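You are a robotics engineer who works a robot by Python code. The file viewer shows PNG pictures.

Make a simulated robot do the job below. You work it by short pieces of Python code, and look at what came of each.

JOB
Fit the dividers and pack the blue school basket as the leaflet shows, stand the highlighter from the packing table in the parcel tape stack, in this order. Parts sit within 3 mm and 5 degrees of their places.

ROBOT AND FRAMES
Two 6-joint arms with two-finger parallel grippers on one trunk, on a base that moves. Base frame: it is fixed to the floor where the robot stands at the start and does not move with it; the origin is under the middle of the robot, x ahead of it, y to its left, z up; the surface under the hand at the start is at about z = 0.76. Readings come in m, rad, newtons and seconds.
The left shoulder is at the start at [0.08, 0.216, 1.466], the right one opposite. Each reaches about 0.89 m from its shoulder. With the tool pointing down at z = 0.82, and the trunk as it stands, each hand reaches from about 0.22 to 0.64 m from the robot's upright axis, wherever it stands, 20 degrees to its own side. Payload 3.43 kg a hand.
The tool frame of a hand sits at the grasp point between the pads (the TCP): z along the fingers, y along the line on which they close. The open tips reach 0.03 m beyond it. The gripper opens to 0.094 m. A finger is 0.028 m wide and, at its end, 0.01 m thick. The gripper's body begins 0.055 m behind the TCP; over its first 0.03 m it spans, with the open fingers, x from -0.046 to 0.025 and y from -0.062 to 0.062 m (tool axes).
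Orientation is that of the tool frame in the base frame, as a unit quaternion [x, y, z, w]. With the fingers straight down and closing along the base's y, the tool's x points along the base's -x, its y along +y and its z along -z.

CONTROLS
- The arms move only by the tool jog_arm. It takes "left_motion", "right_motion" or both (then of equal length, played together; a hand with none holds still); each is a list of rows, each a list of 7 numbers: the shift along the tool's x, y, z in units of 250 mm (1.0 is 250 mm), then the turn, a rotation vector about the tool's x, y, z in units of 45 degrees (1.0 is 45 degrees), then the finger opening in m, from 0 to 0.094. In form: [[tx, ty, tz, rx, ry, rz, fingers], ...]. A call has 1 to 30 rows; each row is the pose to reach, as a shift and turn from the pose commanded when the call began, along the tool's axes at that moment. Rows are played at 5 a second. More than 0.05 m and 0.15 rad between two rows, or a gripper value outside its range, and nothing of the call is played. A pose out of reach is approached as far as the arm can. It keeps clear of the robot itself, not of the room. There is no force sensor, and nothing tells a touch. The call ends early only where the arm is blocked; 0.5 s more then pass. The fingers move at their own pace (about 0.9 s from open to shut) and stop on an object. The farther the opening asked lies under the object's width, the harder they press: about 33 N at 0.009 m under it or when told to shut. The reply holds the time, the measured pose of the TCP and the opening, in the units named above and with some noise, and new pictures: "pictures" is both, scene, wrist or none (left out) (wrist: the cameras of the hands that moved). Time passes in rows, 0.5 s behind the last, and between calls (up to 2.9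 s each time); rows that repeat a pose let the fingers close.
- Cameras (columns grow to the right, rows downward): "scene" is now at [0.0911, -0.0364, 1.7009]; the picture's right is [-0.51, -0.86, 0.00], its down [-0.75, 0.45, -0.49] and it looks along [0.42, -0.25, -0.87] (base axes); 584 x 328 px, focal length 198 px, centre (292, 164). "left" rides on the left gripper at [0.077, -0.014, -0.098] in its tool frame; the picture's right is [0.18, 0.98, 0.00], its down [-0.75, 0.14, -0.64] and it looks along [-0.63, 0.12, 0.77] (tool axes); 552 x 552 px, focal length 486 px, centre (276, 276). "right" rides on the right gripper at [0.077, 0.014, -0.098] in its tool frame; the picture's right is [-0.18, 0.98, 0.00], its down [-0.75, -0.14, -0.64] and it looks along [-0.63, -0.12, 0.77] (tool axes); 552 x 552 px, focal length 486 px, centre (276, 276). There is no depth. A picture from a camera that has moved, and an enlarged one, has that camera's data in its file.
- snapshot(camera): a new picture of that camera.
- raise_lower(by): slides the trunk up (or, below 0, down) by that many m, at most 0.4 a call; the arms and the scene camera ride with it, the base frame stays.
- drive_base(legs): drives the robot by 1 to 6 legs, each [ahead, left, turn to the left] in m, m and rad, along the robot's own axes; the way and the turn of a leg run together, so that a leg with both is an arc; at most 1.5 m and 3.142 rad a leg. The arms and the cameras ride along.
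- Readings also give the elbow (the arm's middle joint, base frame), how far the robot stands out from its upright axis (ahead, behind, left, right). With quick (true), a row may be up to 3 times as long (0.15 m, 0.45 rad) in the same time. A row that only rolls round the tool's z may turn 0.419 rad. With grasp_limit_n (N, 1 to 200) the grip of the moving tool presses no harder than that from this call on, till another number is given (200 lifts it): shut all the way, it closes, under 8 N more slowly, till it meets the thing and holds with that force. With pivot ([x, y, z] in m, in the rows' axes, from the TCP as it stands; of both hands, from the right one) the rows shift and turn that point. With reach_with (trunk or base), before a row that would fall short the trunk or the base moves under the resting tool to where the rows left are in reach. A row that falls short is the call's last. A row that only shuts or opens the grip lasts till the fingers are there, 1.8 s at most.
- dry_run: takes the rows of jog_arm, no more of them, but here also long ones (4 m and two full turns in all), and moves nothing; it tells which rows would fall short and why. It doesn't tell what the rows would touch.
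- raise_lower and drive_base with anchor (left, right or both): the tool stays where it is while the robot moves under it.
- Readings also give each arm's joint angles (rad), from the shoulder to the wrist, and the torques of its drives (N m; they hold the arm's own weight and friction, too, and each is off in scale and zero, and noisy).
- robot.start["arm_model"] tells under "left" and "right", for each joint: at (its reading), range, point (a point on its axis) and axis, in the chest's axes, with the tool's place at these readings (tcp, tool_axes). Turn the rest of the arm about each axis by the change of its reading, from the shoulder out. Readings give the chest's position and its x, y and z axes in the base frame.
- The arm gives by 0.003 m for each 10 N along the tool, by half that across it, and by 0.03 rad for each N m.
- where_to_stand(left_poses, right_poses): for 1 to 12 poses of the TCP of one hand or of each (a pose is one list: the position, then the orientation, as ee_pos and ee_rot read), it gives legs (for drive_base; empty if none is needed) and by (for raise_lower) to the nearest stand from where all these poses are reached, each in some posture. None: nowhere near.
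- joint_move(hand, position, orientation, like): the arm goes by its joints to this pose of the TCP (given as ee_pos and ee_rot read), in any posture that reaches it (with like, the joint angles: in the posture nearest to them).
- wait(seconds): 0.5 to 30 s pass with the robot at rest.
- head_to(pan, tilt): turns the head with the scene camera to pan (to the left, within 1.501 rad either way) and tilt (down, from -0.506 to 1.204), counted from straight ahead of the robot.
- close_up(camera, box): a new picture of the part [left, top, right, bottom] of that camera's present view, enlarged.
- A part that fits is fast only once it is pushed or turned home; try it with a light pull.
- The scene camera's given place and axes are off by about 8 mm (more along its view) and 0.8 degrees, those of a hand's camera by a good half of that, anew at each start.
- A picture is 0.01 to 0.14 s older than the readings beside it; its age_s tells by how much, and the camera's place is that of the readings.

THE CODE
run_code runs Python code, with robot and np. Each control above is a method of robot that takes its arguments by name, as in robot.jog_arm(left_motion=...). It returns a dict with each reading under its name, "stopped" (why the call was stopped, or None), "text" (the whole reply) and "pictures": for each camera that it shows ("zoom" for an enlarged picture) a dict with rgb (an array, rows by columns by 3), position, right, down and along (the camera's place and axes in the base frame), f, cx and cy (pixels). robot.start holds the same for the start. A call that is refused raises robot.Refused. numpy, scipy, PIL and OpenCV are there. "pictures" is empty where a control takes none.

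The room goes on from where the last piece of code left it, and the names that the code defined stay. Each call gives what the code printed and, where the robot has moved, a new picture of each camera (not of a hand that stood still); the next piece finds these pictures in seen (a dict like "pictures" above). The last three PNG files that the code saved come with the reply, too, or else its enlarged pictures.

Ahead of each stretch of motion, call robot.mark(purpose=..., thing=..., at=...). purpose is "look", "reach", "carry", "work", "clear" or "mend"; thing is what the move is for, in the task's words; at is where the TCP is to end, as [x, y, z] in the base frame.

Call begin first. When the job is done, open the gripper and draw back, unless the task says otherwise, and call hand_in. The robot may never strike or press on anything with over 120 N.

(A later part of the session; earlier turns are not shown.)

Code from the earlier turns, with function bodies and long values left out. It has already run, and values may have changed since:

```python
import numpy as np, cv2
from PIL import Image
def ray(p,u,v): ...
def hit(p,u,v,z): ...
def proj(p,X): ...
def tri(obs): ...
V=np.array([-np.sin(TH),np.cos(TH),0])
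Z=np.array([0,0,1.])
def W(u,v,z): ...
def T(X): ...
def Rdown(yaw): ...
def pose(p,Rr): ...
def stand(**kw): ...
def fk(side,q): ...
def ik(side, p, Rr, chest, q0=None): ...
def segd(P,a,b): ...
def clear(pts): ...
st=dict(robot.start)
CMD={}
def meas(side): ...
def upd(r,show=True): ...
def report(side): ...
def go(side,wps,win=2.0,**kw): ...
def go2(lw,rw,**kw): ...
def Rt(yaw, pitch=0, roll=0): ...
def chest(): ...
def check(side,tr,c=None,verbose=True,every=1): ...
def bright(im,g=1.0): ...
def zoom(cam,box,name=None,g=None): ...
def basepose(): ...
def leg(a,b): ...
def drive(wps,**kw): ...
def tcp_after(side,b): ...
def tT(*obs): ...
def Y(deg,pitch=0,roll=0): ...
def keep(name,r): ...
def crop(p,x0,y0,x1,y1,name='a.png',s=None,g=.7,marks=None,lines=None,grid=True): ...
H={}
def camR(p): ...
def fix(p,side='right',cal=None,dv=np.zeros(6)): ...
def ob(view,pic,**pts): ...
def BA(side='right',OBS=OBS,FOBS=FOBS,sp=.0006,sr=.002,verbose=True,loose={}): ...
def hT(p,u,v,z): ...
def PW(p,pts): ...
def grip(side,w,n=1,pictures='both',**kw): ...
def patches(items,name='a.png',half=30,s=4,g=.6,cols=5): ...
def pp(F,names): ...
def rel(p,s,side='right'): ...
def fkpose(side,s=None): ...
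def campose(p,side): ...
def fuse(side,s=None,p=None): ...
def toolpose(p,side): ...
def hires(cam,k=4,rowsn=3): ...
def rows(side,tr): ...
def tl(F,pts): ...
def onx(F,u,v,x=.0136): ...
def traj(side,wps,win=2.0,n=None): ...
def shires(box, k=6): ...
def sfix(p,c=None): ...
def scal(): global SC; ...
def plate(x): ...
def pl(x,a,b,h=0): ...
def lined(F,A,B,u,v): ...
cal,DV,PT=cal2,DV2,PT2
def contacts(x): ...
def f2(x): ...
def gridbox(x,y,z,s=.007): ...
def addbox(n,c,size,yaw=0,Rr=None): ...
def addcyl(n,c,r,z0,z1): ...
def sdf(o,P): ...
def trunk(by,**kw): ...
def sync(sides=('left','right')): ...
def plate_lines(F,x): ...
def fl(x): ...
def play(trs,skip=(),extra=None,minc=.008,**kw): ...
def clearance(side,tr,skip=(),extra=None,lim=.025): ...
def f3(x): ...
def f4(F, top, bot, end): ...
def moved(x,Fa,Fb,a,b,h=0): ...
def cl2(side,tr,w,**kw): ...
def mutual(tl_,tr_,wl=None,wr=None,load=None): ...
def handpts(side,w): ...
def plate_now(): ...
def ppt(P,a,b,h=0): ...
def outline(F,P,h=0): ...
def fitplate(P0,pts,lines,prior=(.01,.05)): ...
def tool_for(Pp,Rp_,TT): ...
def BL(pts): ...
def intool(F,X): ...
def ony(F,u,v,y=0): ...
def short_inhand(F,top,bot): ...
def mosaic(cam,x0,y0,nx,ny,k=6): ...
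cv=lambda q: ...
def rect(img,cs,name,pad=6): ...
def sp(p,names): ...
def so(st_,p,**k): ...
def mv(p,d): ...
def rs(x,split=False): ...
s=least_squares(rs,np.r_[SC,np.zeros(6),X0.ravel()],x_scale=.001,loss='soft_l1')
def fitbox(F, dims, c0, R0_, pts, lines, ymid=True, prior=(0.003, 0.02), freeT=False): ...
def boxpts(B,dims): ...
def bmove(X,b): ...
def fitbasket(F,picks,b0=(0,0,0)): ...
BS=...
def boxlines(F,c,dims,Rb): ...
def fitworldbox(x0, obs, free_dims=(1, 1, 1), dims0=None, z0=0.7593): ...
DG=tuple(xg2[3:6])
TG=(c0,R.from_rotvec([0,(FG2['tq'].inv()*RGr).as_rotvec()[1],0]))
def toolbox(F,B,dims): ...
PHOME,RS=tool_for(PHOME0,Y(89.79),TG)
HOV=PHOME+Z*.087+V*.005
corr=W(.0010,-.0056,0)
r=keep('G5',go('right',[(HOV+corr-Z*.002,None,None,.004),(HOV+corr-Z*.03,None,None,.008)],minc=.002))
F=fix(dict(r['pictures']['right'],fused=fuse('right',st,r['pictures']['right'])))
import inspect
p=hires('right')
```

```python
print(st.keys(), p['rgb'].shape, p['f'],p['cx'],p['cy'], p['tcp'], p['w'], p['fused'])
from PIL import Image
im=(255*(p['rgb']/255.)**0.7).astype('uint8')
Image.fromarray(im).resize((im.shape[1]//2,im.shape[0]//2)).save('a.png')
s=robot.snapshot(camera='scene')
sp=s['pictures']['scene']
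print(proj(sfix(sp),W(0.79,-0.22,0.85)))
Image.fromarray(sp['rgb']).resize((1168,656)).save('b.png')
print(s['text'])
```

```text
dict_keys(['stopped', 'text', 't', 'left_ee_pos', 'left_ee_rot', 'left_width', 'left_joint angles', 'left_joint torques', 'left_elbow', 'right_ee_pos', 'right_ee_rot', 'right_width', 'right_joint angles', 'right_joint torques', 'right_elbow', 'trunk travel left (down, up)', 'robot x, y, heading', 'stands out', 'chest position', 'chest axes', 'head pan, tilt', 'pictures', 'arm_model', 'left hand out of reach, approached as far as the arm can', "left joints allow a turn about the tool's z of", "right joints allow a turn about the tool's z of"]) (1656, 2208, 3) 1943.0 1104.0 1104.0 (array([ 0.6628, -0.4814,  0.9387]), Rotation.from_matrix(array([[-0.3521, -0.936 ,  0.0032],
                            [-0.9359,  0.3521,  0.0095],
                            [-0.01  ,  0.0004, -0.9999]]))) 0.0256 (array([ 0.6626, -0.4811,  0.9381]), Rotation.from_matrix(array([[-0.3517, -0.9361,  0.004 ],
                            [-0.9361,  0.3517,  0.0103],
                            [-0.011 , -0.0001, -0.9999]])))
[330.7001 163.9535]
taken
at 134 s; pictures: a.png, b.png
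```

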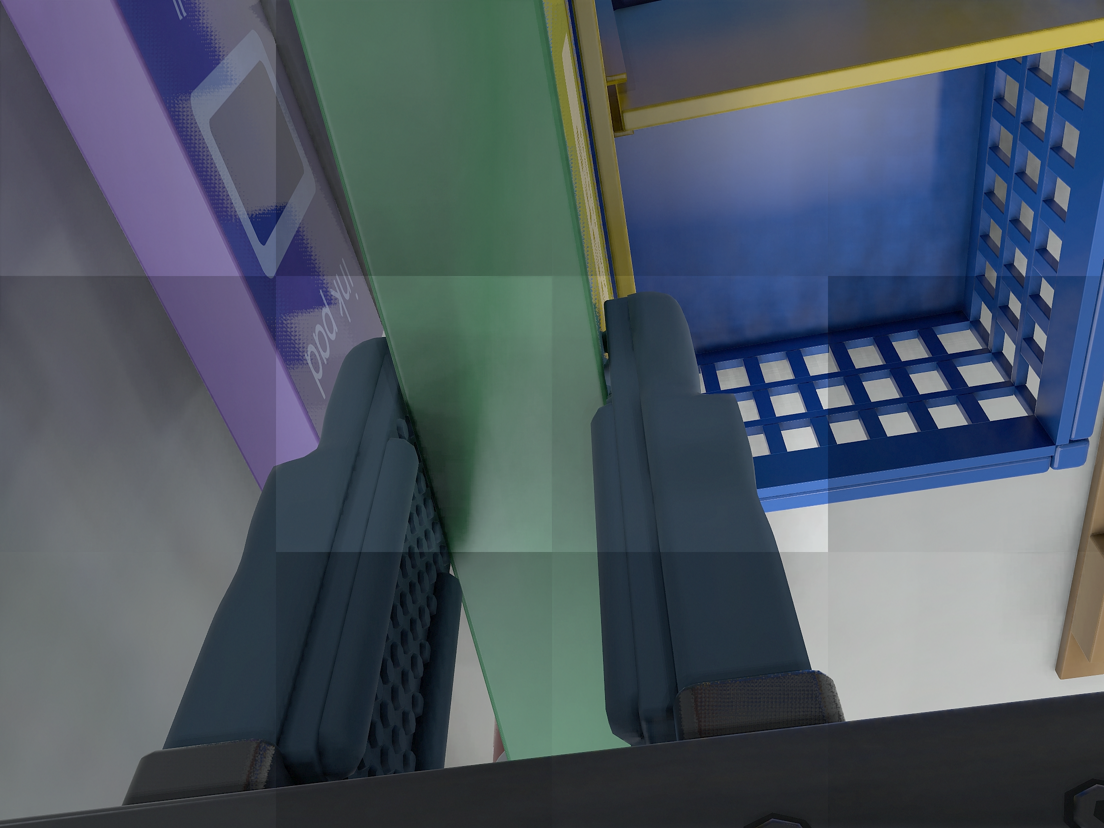

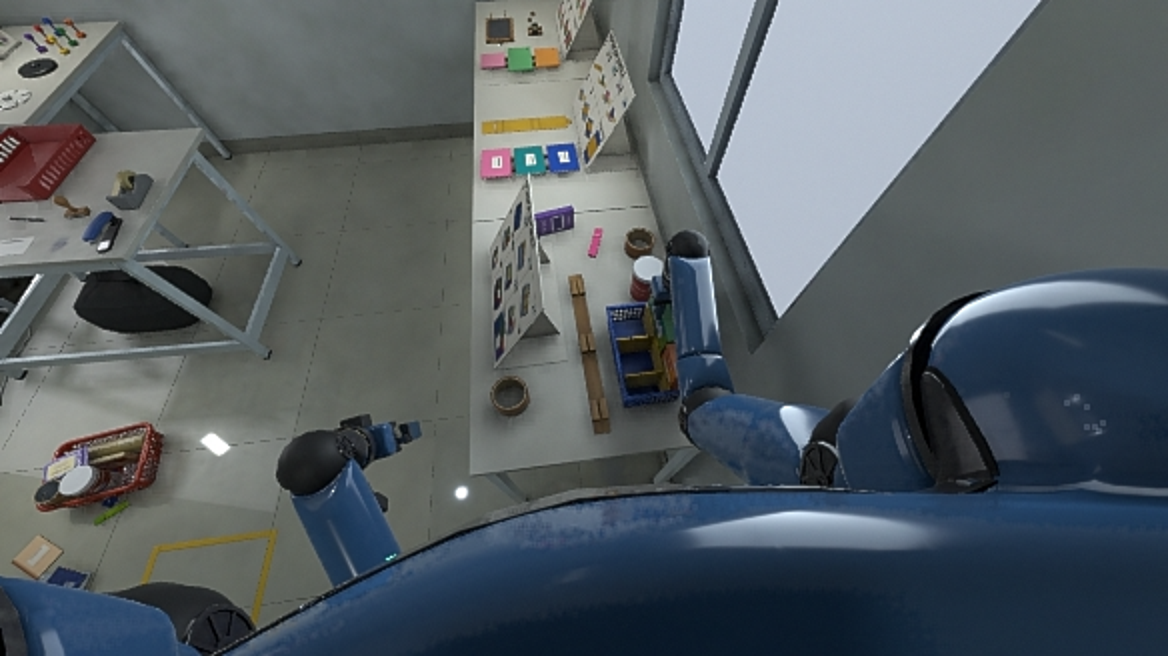

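```python
q=shires((300,128,352,208))
F=sfix(q)
print(q['rgb'].shape)
tp,tR=p['fused']
c=tp+tR.apply(TG[0]); Rb=tR*TG[1]
print('box centre',T(c))
L=boxlines(F,c,DG,Rb)
h,w=q['rgb'].shape[:2]
crop(F,0,0,w,h,'a.png',s=2,lines=L)
crop(F,0,0,w,h,'b.png',s=2)
print([k for k in H.keys()][-12:])
```

```text
(656, 584, 3)
box centre [ 0.7893 -0.2181  0.8739]
['SB2', 'SB3', 'SB4', 'SB5', 'O1', 'O2', 'O5', 'G1', 'G2', 'G3', 'G4', 'g_stuck']
at 134 s; pictures: a.png, b.png
```

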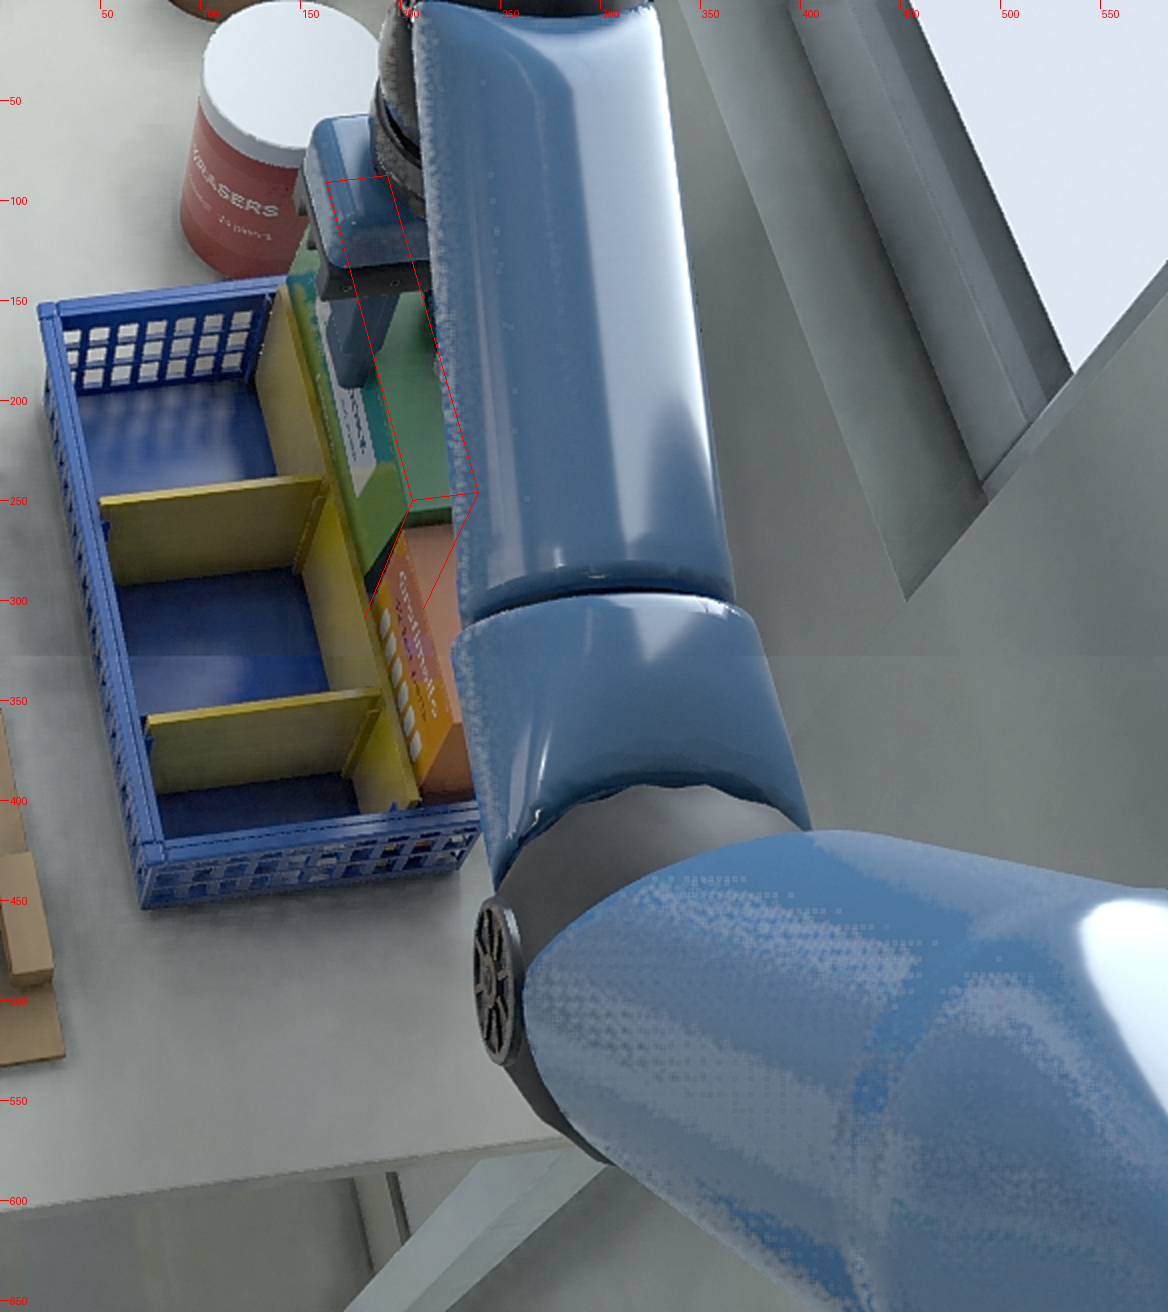

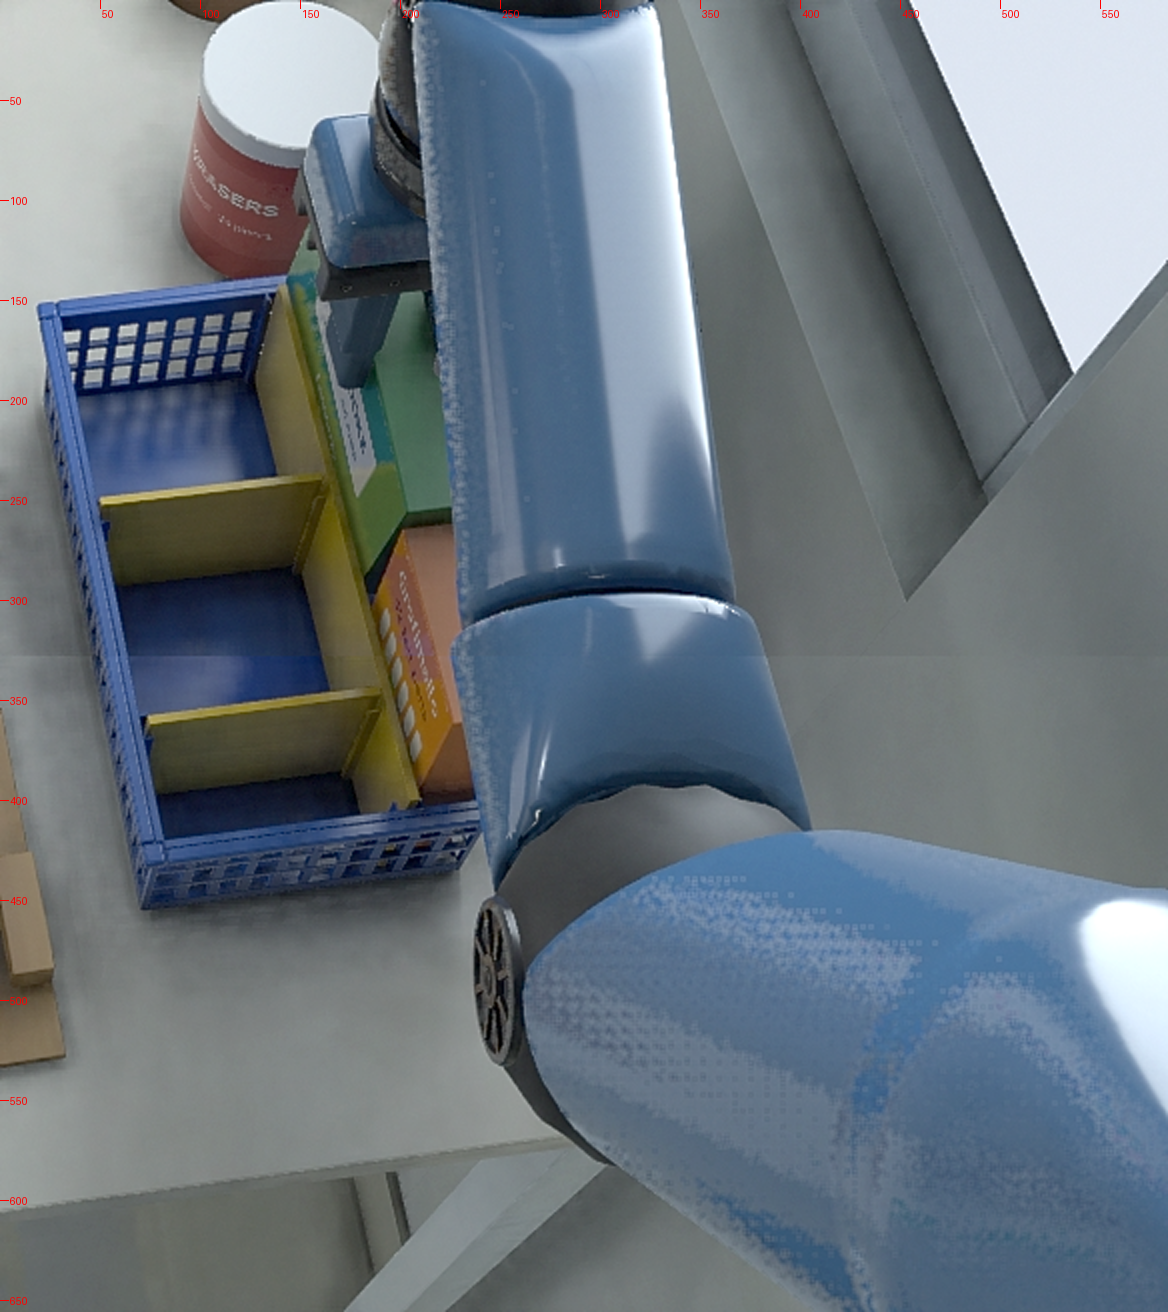

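```python
Fg=fix(H['g_stuck'],'right')
print(Fg.keys())
L=boxlines(Fg,c,DG,Rb)
crop(Fg,500,0,1400,1656,'a.png',s=0.8,lines=L)
F4=fix(H['G4'],'right'); F3=fix(H['G3'],'right')
for k in ['G2','G3','G4']:
    print(k,H[k]['rgb'].shape,T(H[k]['fused'][0]),H[k]['w'])
tp3,tR3=H['G3']['fused']
crop(F3,500,0,1400,1656,'b.png',s=0.8,lines=boxlines(F3,tp3+tR3.apply(TG[0]),DG,tR3*TG[1]))
crop(F,170,220,250,310,'c.png',s=10,lines=boxlines(F,c,DG,Rb))
```

```text
dict_keys(['position', 'right', 'down', 'along', 'f', 'cx', 'cy', 'age_s', 'rgb', 'tcp', 'w', 'cam', 'fused', 'tp', 'tq'])
G2 (1656, 2208, 3) [ 0.428  -0.4291  0.8759] 0.0255
G3 (1656, 2208, 3) [ 0.4284 -0.4287  0.9014] 0.0255
G4 (1656, 2208, 3) [ 0.7877 -0.2107  0.9656] 0.0255
at 134 s; pictures: a.png, b.png, c.png
```

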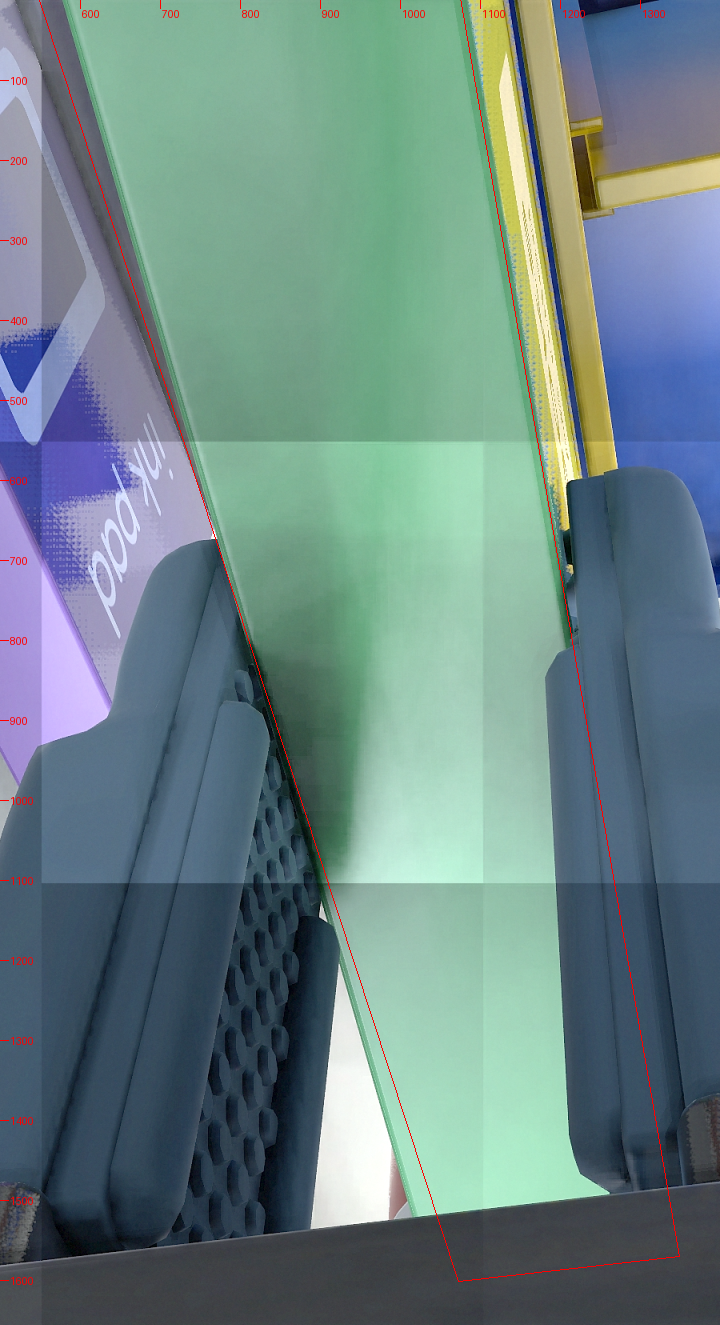

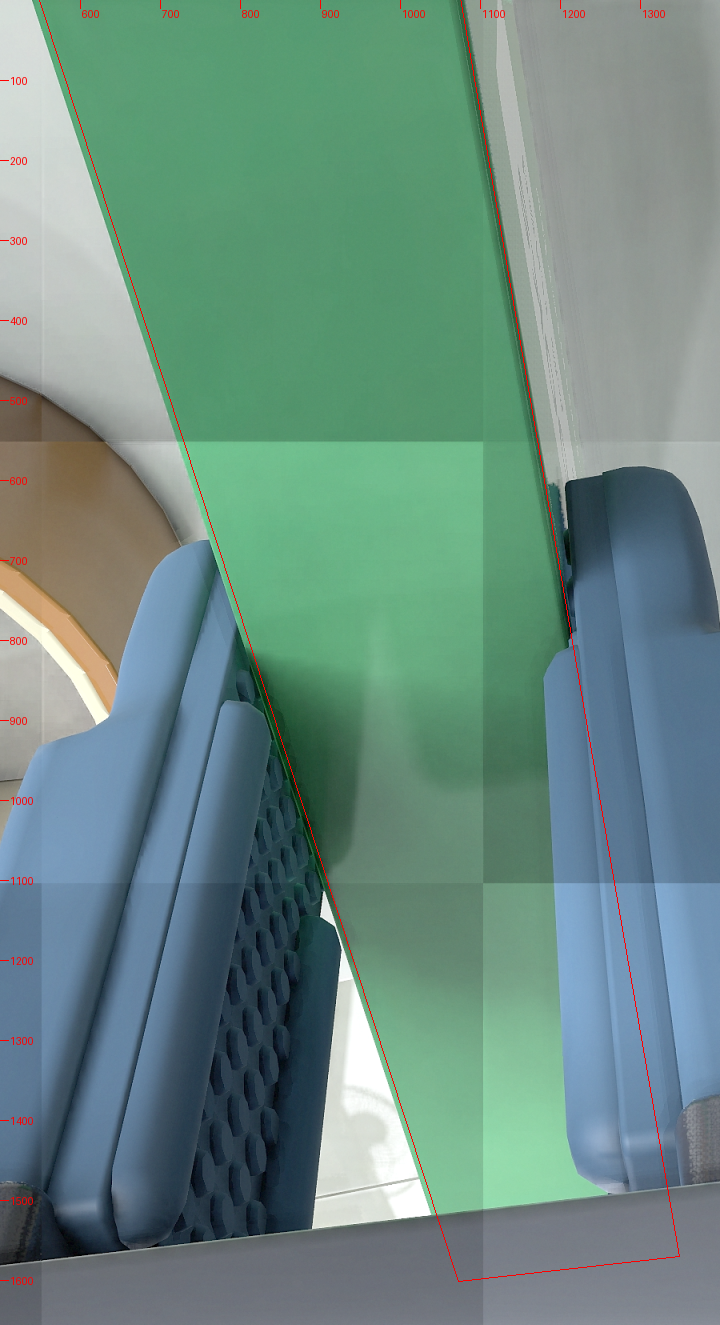

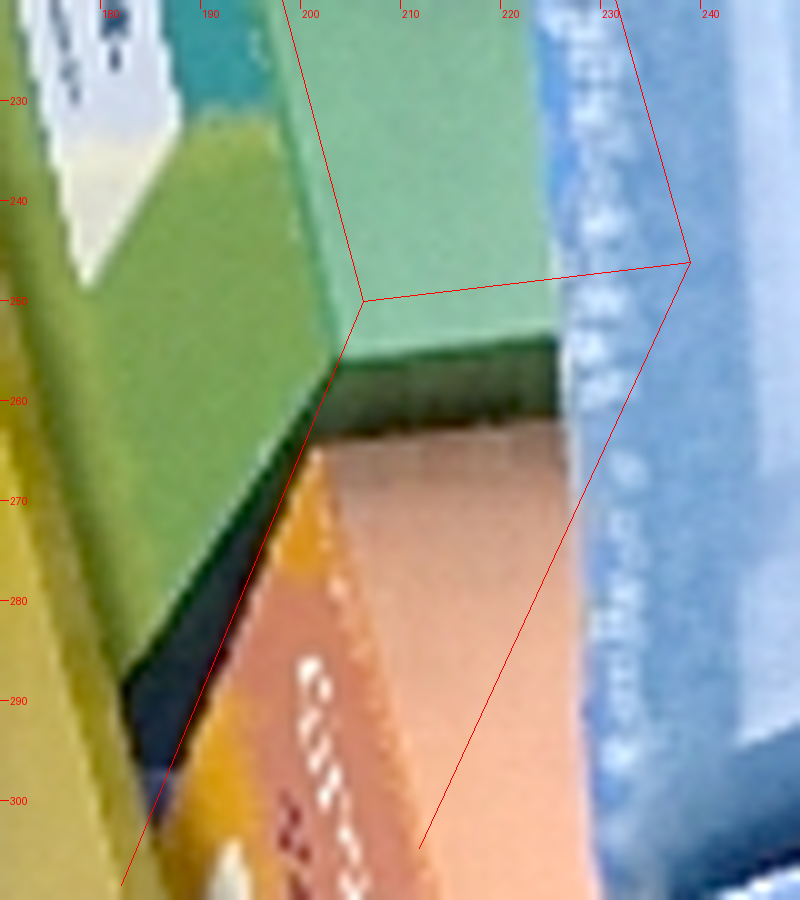

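```python
from scipy.optimize import least_squares
from scipy.spatial.transform import Rotation as Rot
def gedge(pic,rows,xr):
    out=[]
    im=pic['rgb'].astype(float)
    for r in rows:
        x0,x1=xr(r)
        seg=im[r-2:r+3,x0:x1].mean(0)
        g=(seg[:,1]-0.5*(seg[:,0]+seg[:,2]))/seg.sum(1)*3
        idx=np.where(g>0.15)[0]
        out.append((x0+idx[0],r))
    return out
rows=[20,100,200,300,400,500,600,650,1300,1400,1480]
xr=lambda r:(int(545+r*0.32-50),int(545+r*0.32+70))
e3=gedge(H['G3'],rows,xr); eg=gedge(H['g_stuck'],rows,xr); e4=gedge(H['G4'],rows,xr)
print(e3);print(e4);print(eg)
def pose_from(x):
    # x: dx,dz,theta : pivot about pad centre (0,0,0.02)
    Rp=Rot.from_rotvec([0,x[2],0]); pv=np.array([0,0,0.02])
    return pv+Rp.apply(TG[0]-pv)+np.array([x[0],0,x[1]]), Rp*TG[1]
def corner(tp,tR,B,sx,sy,sz):
    return tp+tR.apply(B[0]+B[1].apply(np.array([sx*DG[0]/2,sy*DG[1]/2,sz*DG[2]/2])))
def ld(F,A,B,u,v):
    a=proj(F,A);b=proj(F,B);d=(b-a)/np.linalg.norm(b-a)
    return d[0]*(v-a[1])-d[1]*(u-a[0])
def res3(B,F,tp,tR,e):
    A=corner(tp,tR,B,0.5,-1,-1);Bb=corner(tp,tR,B,-1,-1,-1)
    return np.array([ld(F,A,Bb,u,v) for u,v in e])
b3=res3(TG,F3,tp3,tR3,e3);print(b3.round(1))
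def res(x):
    B=pose_from(x)
    r=list((res3(B,Fg,tp,tR,eg)-b3)/1.5)
    c0=corner(tp,tR,B,1,1,-1); c1=corner(tp,tR,B,1,1,1)
    pc=proj(F,c0)
    r+= [(pc[0]-203.3)/2,(pc[1]-256)/2]
    # direction of vertical edge
    a=proj(F,c0);b=proj(F,c1);d=(b-a)/np.linalg.norm(b-a); m=np.array([182.2-203.3,288.5-256]);
    r+=[(d[0]*m[1]-d[1]*m[0])/1.0]
    r+=[x[0]/0.004,x[1]/0.004]
    return np.array(r)
s_=least_squares(res,[0,0,-0.1],x_scale=[.001,.001,.01])
print(s_.x,np.degrees(s_.x[2]),res(s_.x).round(1))
TG2=pose_from(s_.x)
for sx in (1,-1):
  for sz in (-1,1):
    print(sx,sz,T(corner(tp,tR,TG2,sx,1,sz)),T(corner(tp,tR,TG2,sx,-1,sz)))
```

```text
[(np.int64(546), 20), (np.int64(572), 100), (np.int64(605), 200), (np.int64(638), 300), (np.int64(671), 400), (np.int64(704), 500), (np.int64(736), 600), (np.int64(753), 650), (np.int64(914), 1300), (np.int64(1000), 1400), (np.int64(1026), 1480)]
[(np.int64(547), 20), (np.int64(573), 100), (np.int64(605), 200), (np.int64(639), 300), (np.int64(671), 400), (np.int64(705), 500), (np.int64(738), 600), (np.int64(754), 650), (np.int64(967), 1300), (np.int64(1000), 1400), (np.int64(1027), 1480)]
[(np.int64(583), 20), (np.int64(606), 100), (np.int64(635), 200), (np.int64(664), 300), (np.int64(692), 400), (np.int64(721), 500), (np.int64(750), 600), (np.int64(765), 650), (np.int64(952), 1300), (np.int64(980), 1400), (np.int64(1003), 1480)]
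[ 8.8  9.   8.8  8.6  8.3  8.1  8.8  8.2 57.5  6.9  7.1]
[ 0.0007  0.0019 -0.0784] -4.49368275512656 [ -1.5  -1.1  -0.4   0.3   1.6   2.3   2.4   2.7 -25.7   9.2   9.7   0.7
   0.    3.2   0.2   0.5]
1 -1 [ 0.7765 -0.2932  0.9175] [ 0.8019 -0.2933  0.9175]
1 1 [ 0.7765 -0.2836  0.8132] [ 0.8019 -0.2836  0.8132]
-1 -1 [ 0.7767 -0.1469  0.931 ] [ 0.802  -0.1469  0.9311]
-1 1 [ 0.7767 -0.1372  0.8268] [ 0.802  -0.1372  0.8268]
at 134 s; pictures: none, as the robot has not moved
```

```python
e3[8]=e4[8]
b3=res3(TG,F3,tp3,tR3,e3)
s_=least_squares(res,[0,0,-0.1],x_scale=[.001,.001,.01])
print(s_.x,np.degrees(s_.x[2]),res(s_.x).round(1))
TG2=pose_from(s_.x)
for sx in (1,-1):
  for sz in (-1,1):
    print(sx,sz,T(corner(tp,tR,TG2,sx,1,sz)),T(corner(tp,tR,TG2,sx,-1,sz)))
c2=tp+tR.apply(TG2[0]);R2=tR*TG2[1]
crop(F,130,100,250,310,'c.png',s=6,lines=boxlines(F,c2,DG,R2))
print(TG2[0],np.degrees(TG2[1].as_rotvec()))
print(T(CMD['right'][0]),T(tp))
```

```text
[-0.0002 -0.0004 -0.1266] -7.255884675813195 [ 0.2  0.  -0.1 -0.1  0.4  0.3 -0.4 -0.4 -0.3  0.3  0.1  0.4 -0.   0.4
 -0.  -0.1]
1 -1 [ 0.7765 -0.2924  0.9162] [ 0.8019 -0.2924  0.9162]
1 1 [ 0.7765 -0.2777  0.8125] [ 0.8019 -0.2778  0.8125]
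-1 -1 [ 0.7767 -0.1469  0.9368] [ 0.802  -0.1469  0.9368]
-1 1 [ 0.7767 -0.1322  0.8331] [ 0.802  -0.1322  0.8331]
[-0.005   0.      0.0636] [ 0.     -7.4318  0.    ]
[ 0.7897 -0.2178  0.9354] [ 0.7893 -0.218   0.9381]
at 134 s; pictures: c.png
```

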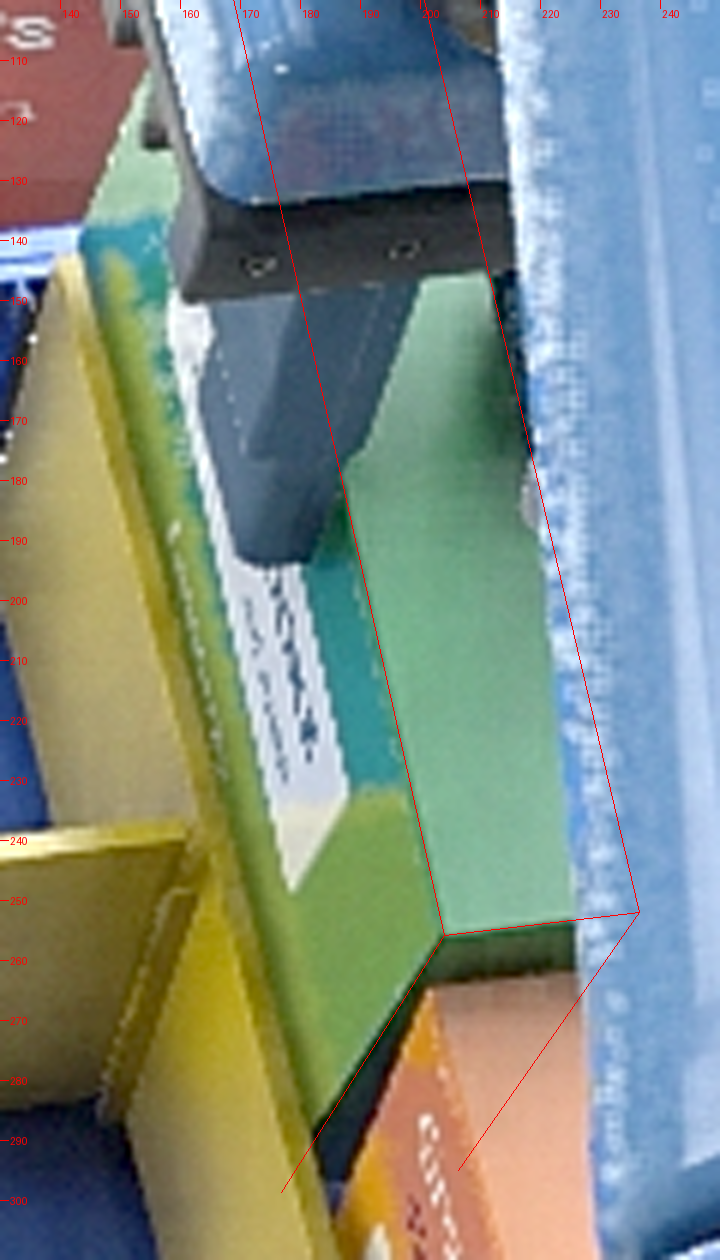

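```python
print(list(H.keys()))
print({k:T(v).round(4) for k,v in PT.items()})
print(BS)
mk=[tuple(proj(Fg,bmove(PT[k],BS))) for k in PT]
try:
    crop(Fg,1150,0,2208,1100,'a.png',s=1.0,marks=mk)
except Exception as e: print(e)
for k in H:
    try:
        pp=H[k]; 
        if 'tcp' in pp and pp.get('cam') in ('right','left'):
            FF=fix(pp,pp['cam']); x=proj(FF,W(0.785,-0.14,0.834)); 
            print(k,pp['cam'],pp['rgb'].shape,x.round(0),round(float(np.linalg.norm(FF['position']-W(0.785,-0.14,0.834))),3))
    except Exception as e: print(k,'err',e)
```

```text
['A', 'B', 'C', 'D', 'E', 'F', 'G', 'L1', 'L2', 'L3', 'L4', 'H1', 'H2', 'H3', 'H4', 'I', 'J', 'K', 'K2', 'K3', 'K4', 'K5', 'SA', 'SA2', 'SA3', 'SA4', 'SA5', 'SA6', 'SB0', 'SB', 'SB2', 'SB3', 'SB4', 'SB5', 'O1', 'O2', 'O5', 'G1', 'G2', 'G3', 'G4', 'g_stuck']
{'FLfl': array([ 0.6763, -0.1398,  0.7616]), 'FLtop': array([ 0.6764, -0.1398,  0.8338]), 'FRtop': array([ 0.6751, -0.3845,  0.8339]), 'LL': array([ 0.6079, -0.0939,  0.844 ]), 'a1': array([ 0.6356, -0.3625,  0.7813]), 'a2': array([ 0.6374, -0.4112,  0.7818]), 'foot': array([ 0.5509, -0.2383,  0.7618]), 'la': array([ 0.6177, -0.2346,  0.8369]), 'labot': array([ 0.6178, -0.2339,  0.7653]), 'law': array([ 0.6138, -0.2347,  0.837 ]), 'lb': array([ 0.6181, -0.2449,  0.8372]), 'lbbot': array([ 0.6182, -0.2424,  0.765 ]), 'lbw': array([ 0.6142, -0.245 ,  0.8373]), 'm1': array([ 0.6293, -0.1766,  0.7826]), 'm2': array([ 0.6312, -0.2257,  0.7823]), 'r1a': array([ 0.6799, -0.233 ,  0.8343]), 'r1abot': array([ 0.6799, -0.2326,  0.762 ]), 'r1aw': array([ 0.676 , -0.2329,  0.8343]), 'r1b': array([ 0.6798, -0.2434,  0.8343]), 'r1bw': array([ 0.676 , -0.2433,  0.8344]), 'r2a': array([ 0.6794, -0.3312,  0.8342]), 'r2abot': array([ 0.6791, -0.3311,  0.7614]), 'r2aw':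 array([ 0.6754, -0.3312,  0.8342]), 'r2b': array([ 0.6792, -0.3417,  0.834 ])}
[-0.0018  0.0015  0.0013  0.0001]
A right (1656, 2208, 3) [-485. -459.] 0.27
B right (1656, 2208, 3) [ 2329. -1439.] 0.226
C right (1656, 2208, 3) [ 4062. -1020.] 0.219
D right (1656, 2208, 3) [ 5182. -1139.] 0.194
E right (1656, 2208, 3) [1174. 1358.] 0.28
F right (1656, 2208, 3) [  61. -143.] 0.274
G right (1656, 2208, 3) [-303.  -27.] 0.215
L1 left (1656, 2208, 3) [-1123.  2037.] 0.326
L2 left (1656, 2208, 3) [-1304.  2266.] 0.316
L3 left (1656, 2208, 3) [-1250.  2032.] 0.327
L4 left (1656, 2208, 3) [-1042.  1837.] 0.331
H1 right (1656, 2208, 3) [  810. -1423.] 0.258
H2 right (1656, 2208, 3) [ 2845. -1608.] 0.311
H3 right (1656, 2208, 3) [ 3398. -1958.] 0.269
H4 right (1656, 2208, 3) [ 3389. -1964.] 0.269
I right (1656, 2208, 3) [1189. 1547.] 0.281
J right (1656, 2208, 3) [1211. 1716.] 0.264
K right (1656, 2208, 3) [1221. 2119.] 0.241
K2 right (1656, 2208, 3) [1231. 2079.] 0.243
K3 right (1656, 2208, 3) [1228. 2124.] 0.242
K4 right (1656, 2208, 3) [1232. 2085.] 0.243
K5 right (1656, 2208, 3) [1203. 1597.] 0.275
SA right (1656, 2208, 3) [ 270. 2500.] 0.398
SA2 right (1656, 2208, 3) [-1291.   316.] 0.28
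SA3 right (1656, 2208, 3) [-1694.   445.] 0.257
SA4 right (1656, 2208, 3) [-2699.   764.] 0.235
SA5 right (1656, 2208, 3) [-2585.   762.] 0.236
SA6 right (1656, 2208, 3) [-1392.   343.] 0.271
SB0 right (1656, 2208, 3) [-329.  512.] 0.238
SB right (1656, 2208, 3) [-7924.  -237.] 0.207
SB2 right (1656, 2208, 3) [2034.  636.] 0.238
SB3 right (1656, 2208, 3) [2153.  924.] 0.218
SB4 right (1656, 2208, 3) [2345. 1384.] 0.2
SB5 right (1656, 2208, 3) [2018.  613.] 0.242
O1 right (1656, 2208, 3) [6271. -774.] 0.315
O2 right (1656, 2208, 3) [1333. 1383.] 0.358
O5 right (1656, 2208, 3) [1327. 1482.] 0.343
G1 right (1656, 2208, 3) [-6983. -3755.] 0.445
G2 right (1656, 2208, 3) [75589. 45206.] 0.447
G3 right (1656, 2208, 3) [-75473. -47308.] 0.455
G4 right (1656, 2208, 3) [1193.  858.] 0.269
g_stuck right (1656, 2208, 3) [1218.  999.] 0.251
at 134 s; pictures: a.png
```

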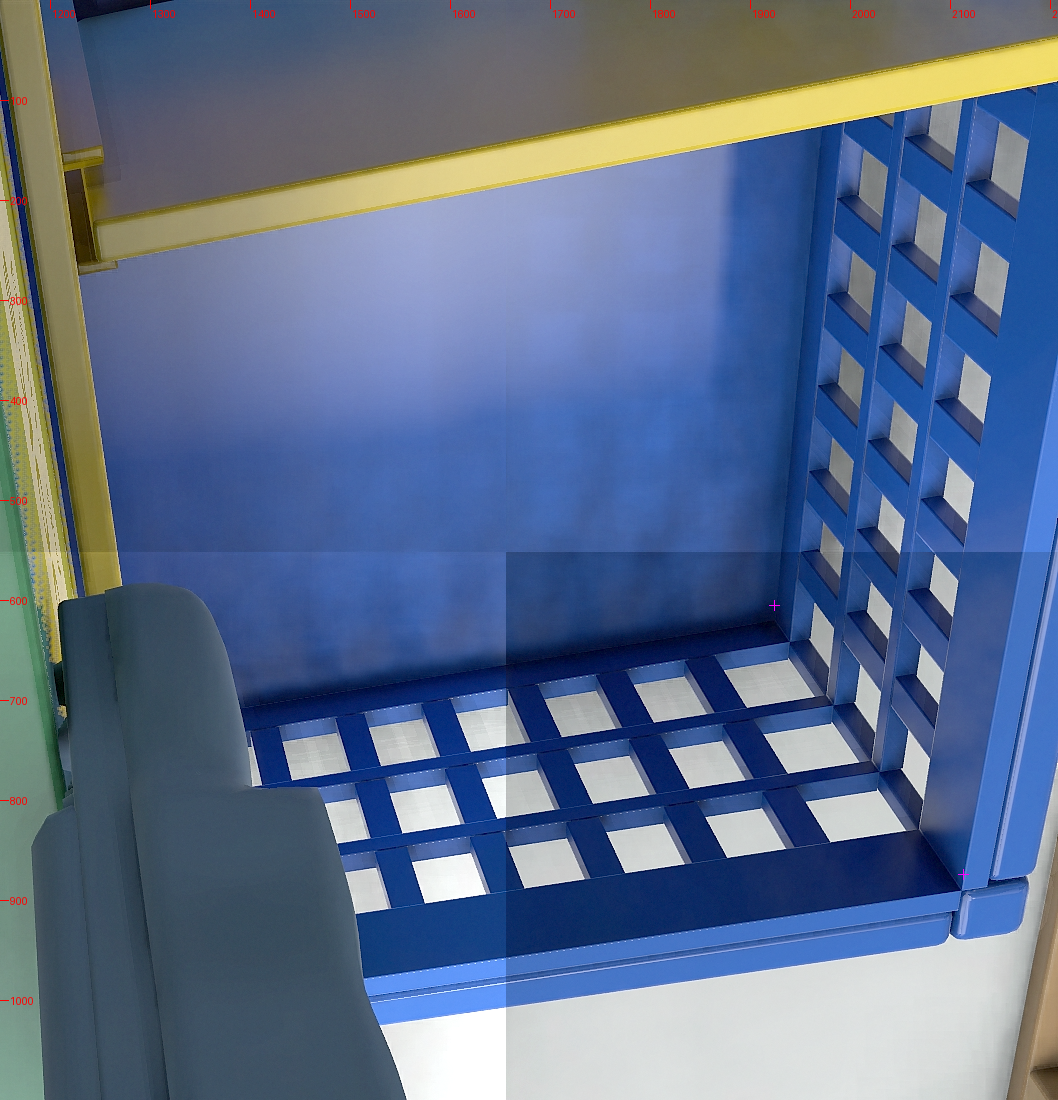

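```python
print(hT(Fg,2112,890,0.8338),hT(Fg,1923,621,0.7616), T(bmove(PT['FLtop'],BS)))
FO=fix(H['O5'],'right')
crop(FO,1100,1250,1600,1656,'a.png',s=2.5)
FS=fix(H['SB4'],'right')
FS=fix(H['SB5'],'right')
crop(FS,1700,300,2208,900,'b.png',s=2)
FE=fix(H['E'],'right')
crop(FE,950,1050,1450,1550,'c.png',s=2.4)
```

```text
[ 0.6742 -0.136   0.8338] [ 0.6743 -0.1358  0.7616] [ 0.6744 -0.1383  0.8338]
at 134 s; pictures: a.png, b.png, c.png
```

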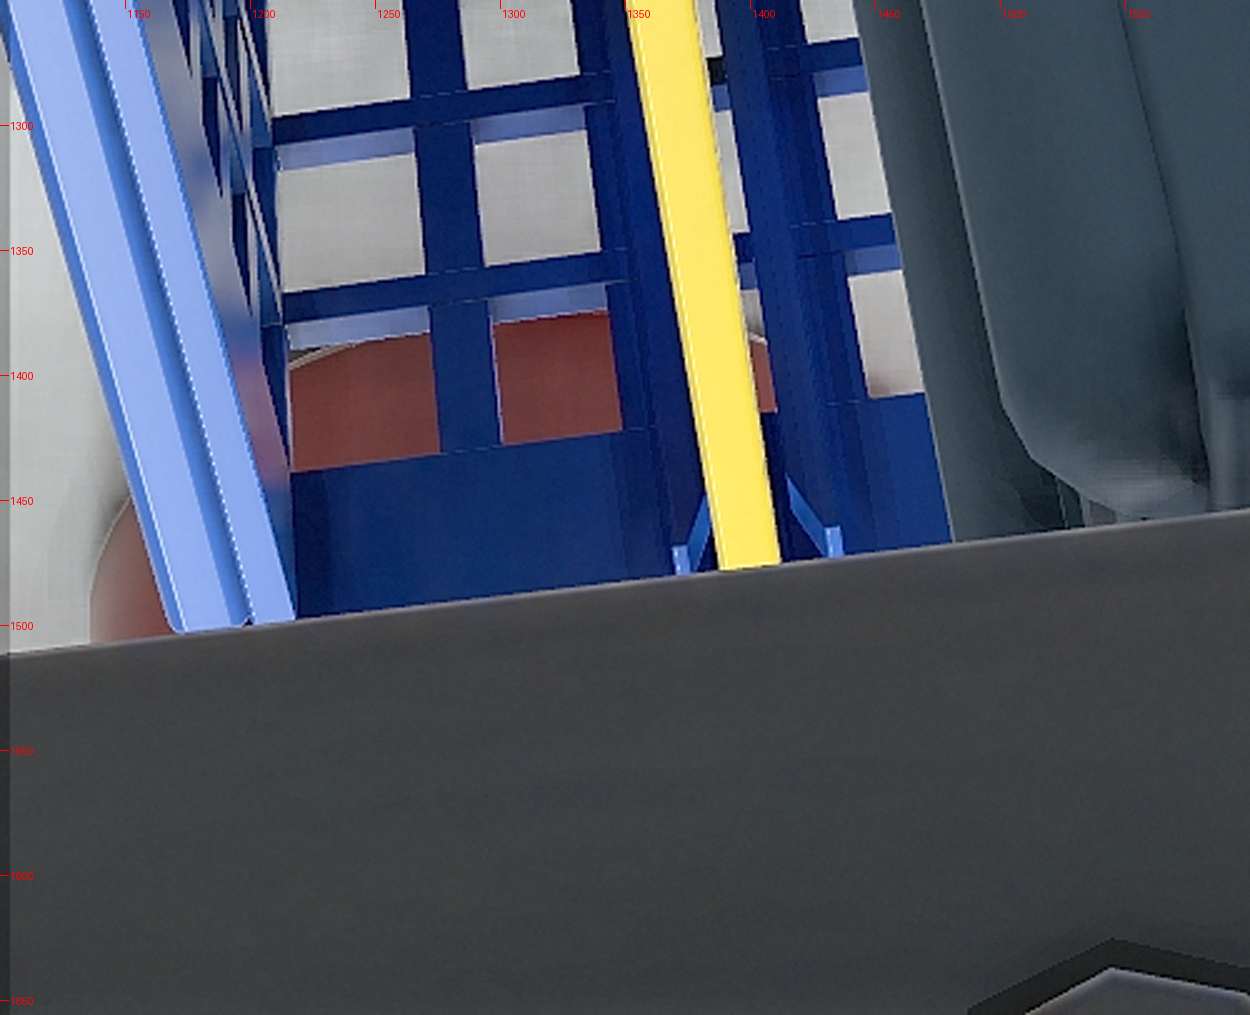

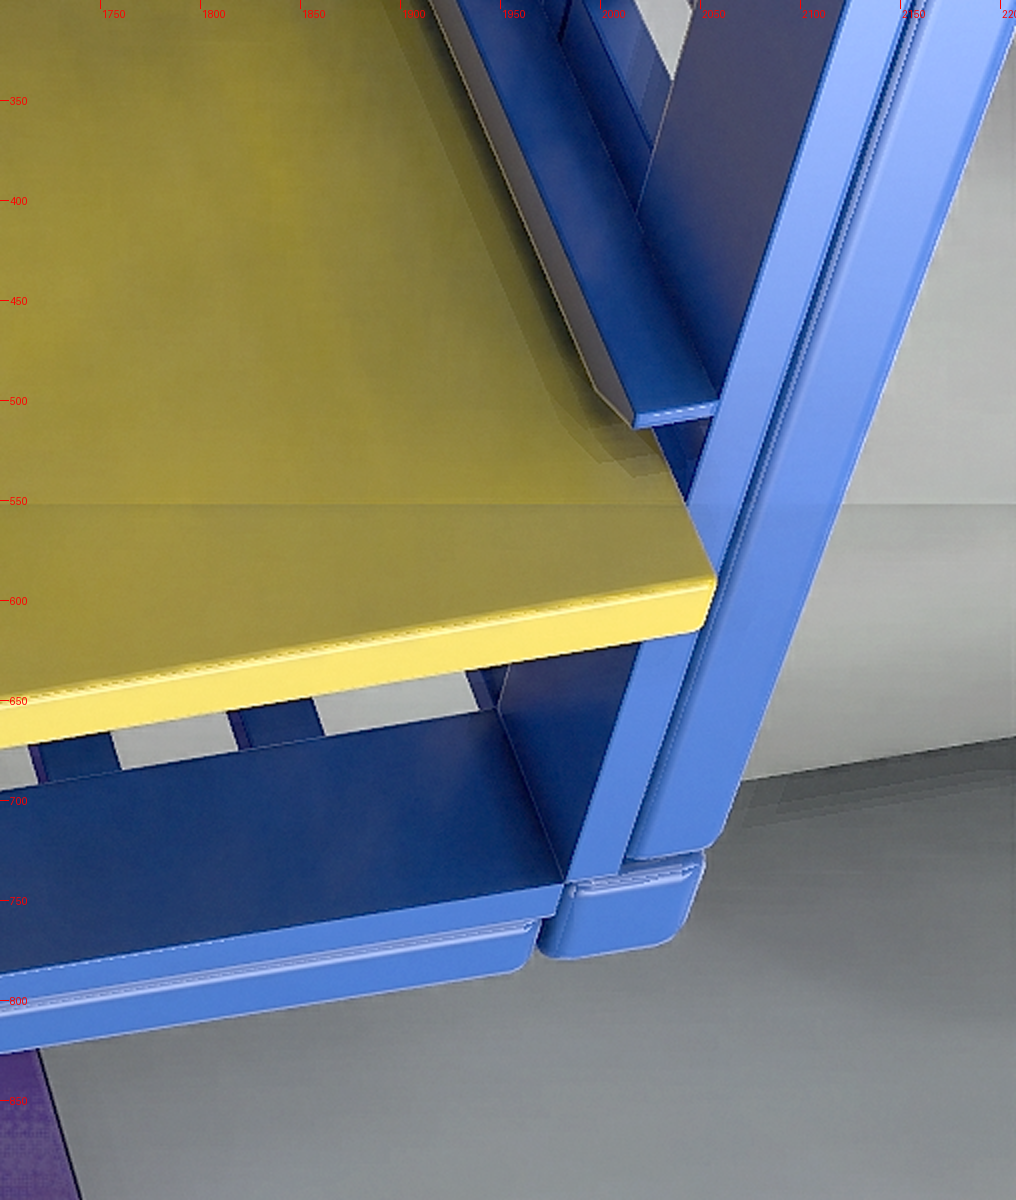

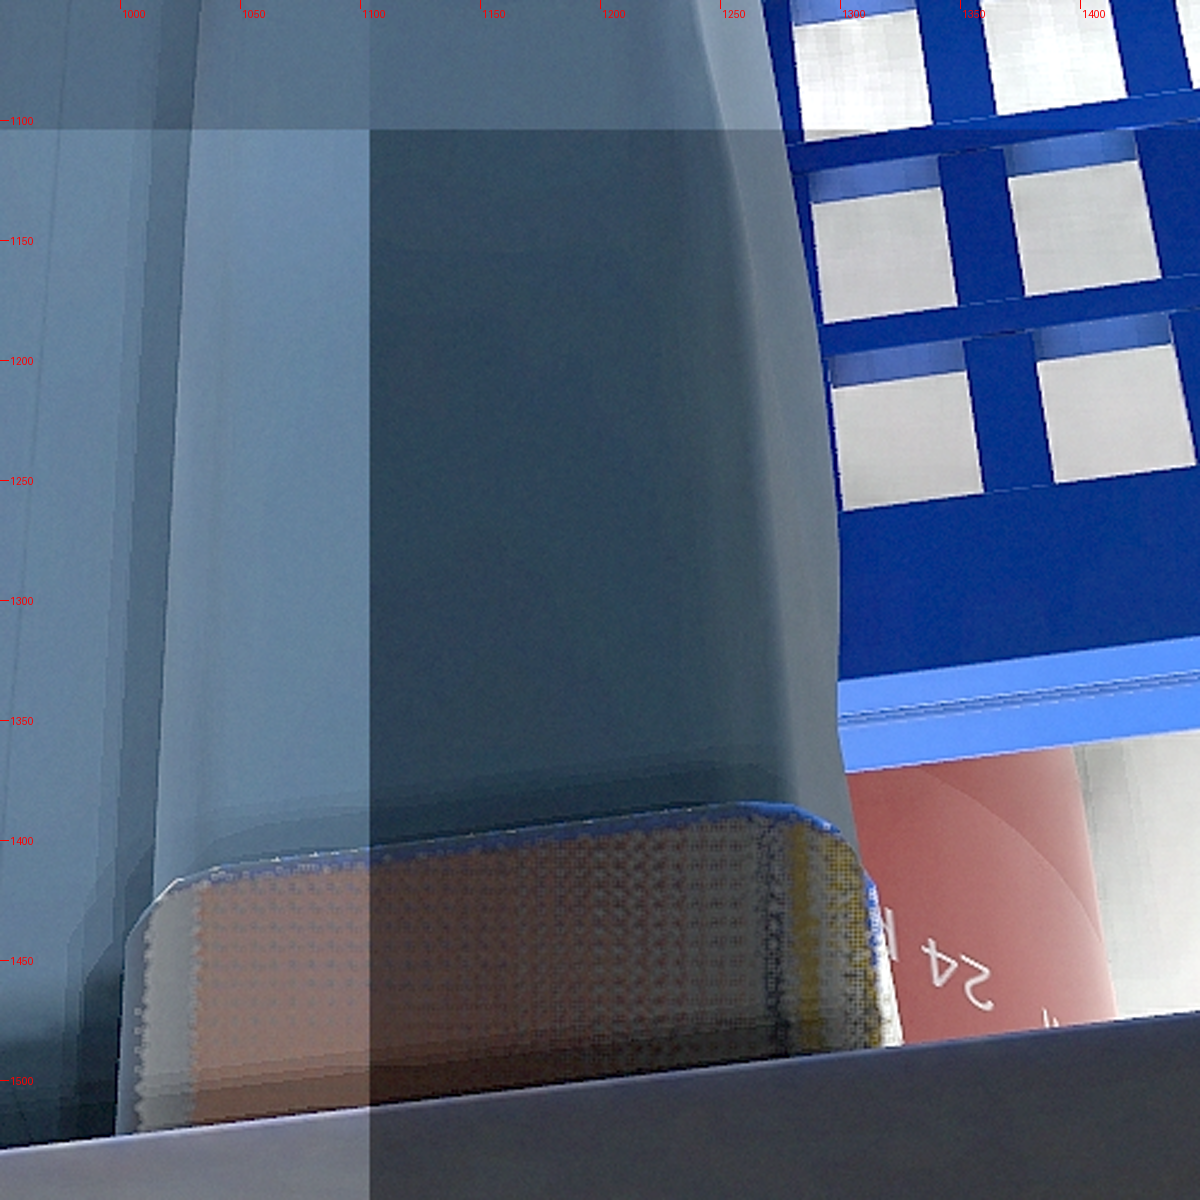

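```python
def ray(F,u,v):
    d=F['along']+F['right']*(u-F['cx'])/F['f']+F['down']*(v-F['cy'])/F['f']; return np.array(F['position']),d/np.linalg.norm(d)
def onplane(F,u,v,P0,n):
    o,d=ray(F,u,v); t=np.dot(P0-o,n)/np.dot(d,n); return o+t*d
ny=R2.apply([0,1,0]); P0=c2+ny*DG[1]/2
def edgepts(F,rows,x0,x1,fn):
    im=F['rgb'].astype(float); out=[]
    for r in rows:
        s=fn(im[r,x0:x1]); out.append((x0+s,r))
    return out
crop(F,130,100,175,150,'a.png',s=20,g=1.0)
for (u,v) in [(144.5,136),(149.5,124),(154.5,112),(203.3,256),(182.2,288.5)]:
    X=onplane(F,u,v,P0,ny); print(R2.inv().apply(X-c2).round(4))
# basket corner in the scene for offset check
for k in ['FLtop','FRtop','FLfl']:
    X=bmove(PT[k],BS)+V*0.0024; print(k,proj(F,X))
crop(F,10,130,70,210,'b.png',s=12,marks=[tuple(proj(F,bmove(PT[k],BS)+V*0.0024)) for k in ['FLtop','FLfl']])
crop(F,55,385,255,460,'c.png',s=6,marks=[tuple(proj(F,bmove(PT[k],BS)+V*0.0024)) for k in ['FRtop']])
```

```text
[-0.0757  0.0127  0.0449]
[-0.0752  0.0127  0.0203]
[-0.0748  0.0127 -0.0033]
[ 0.0727  0.0127 -0.0502]
[0.0722 0.0127 0.0292]
FLtop [ 30.4594 157.8414]
FRtop [ 81.8963 420.8066]
FLfl [ 25.7155 199.8827]
at 134 s; pictures: a.png, b.png, c.png
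```

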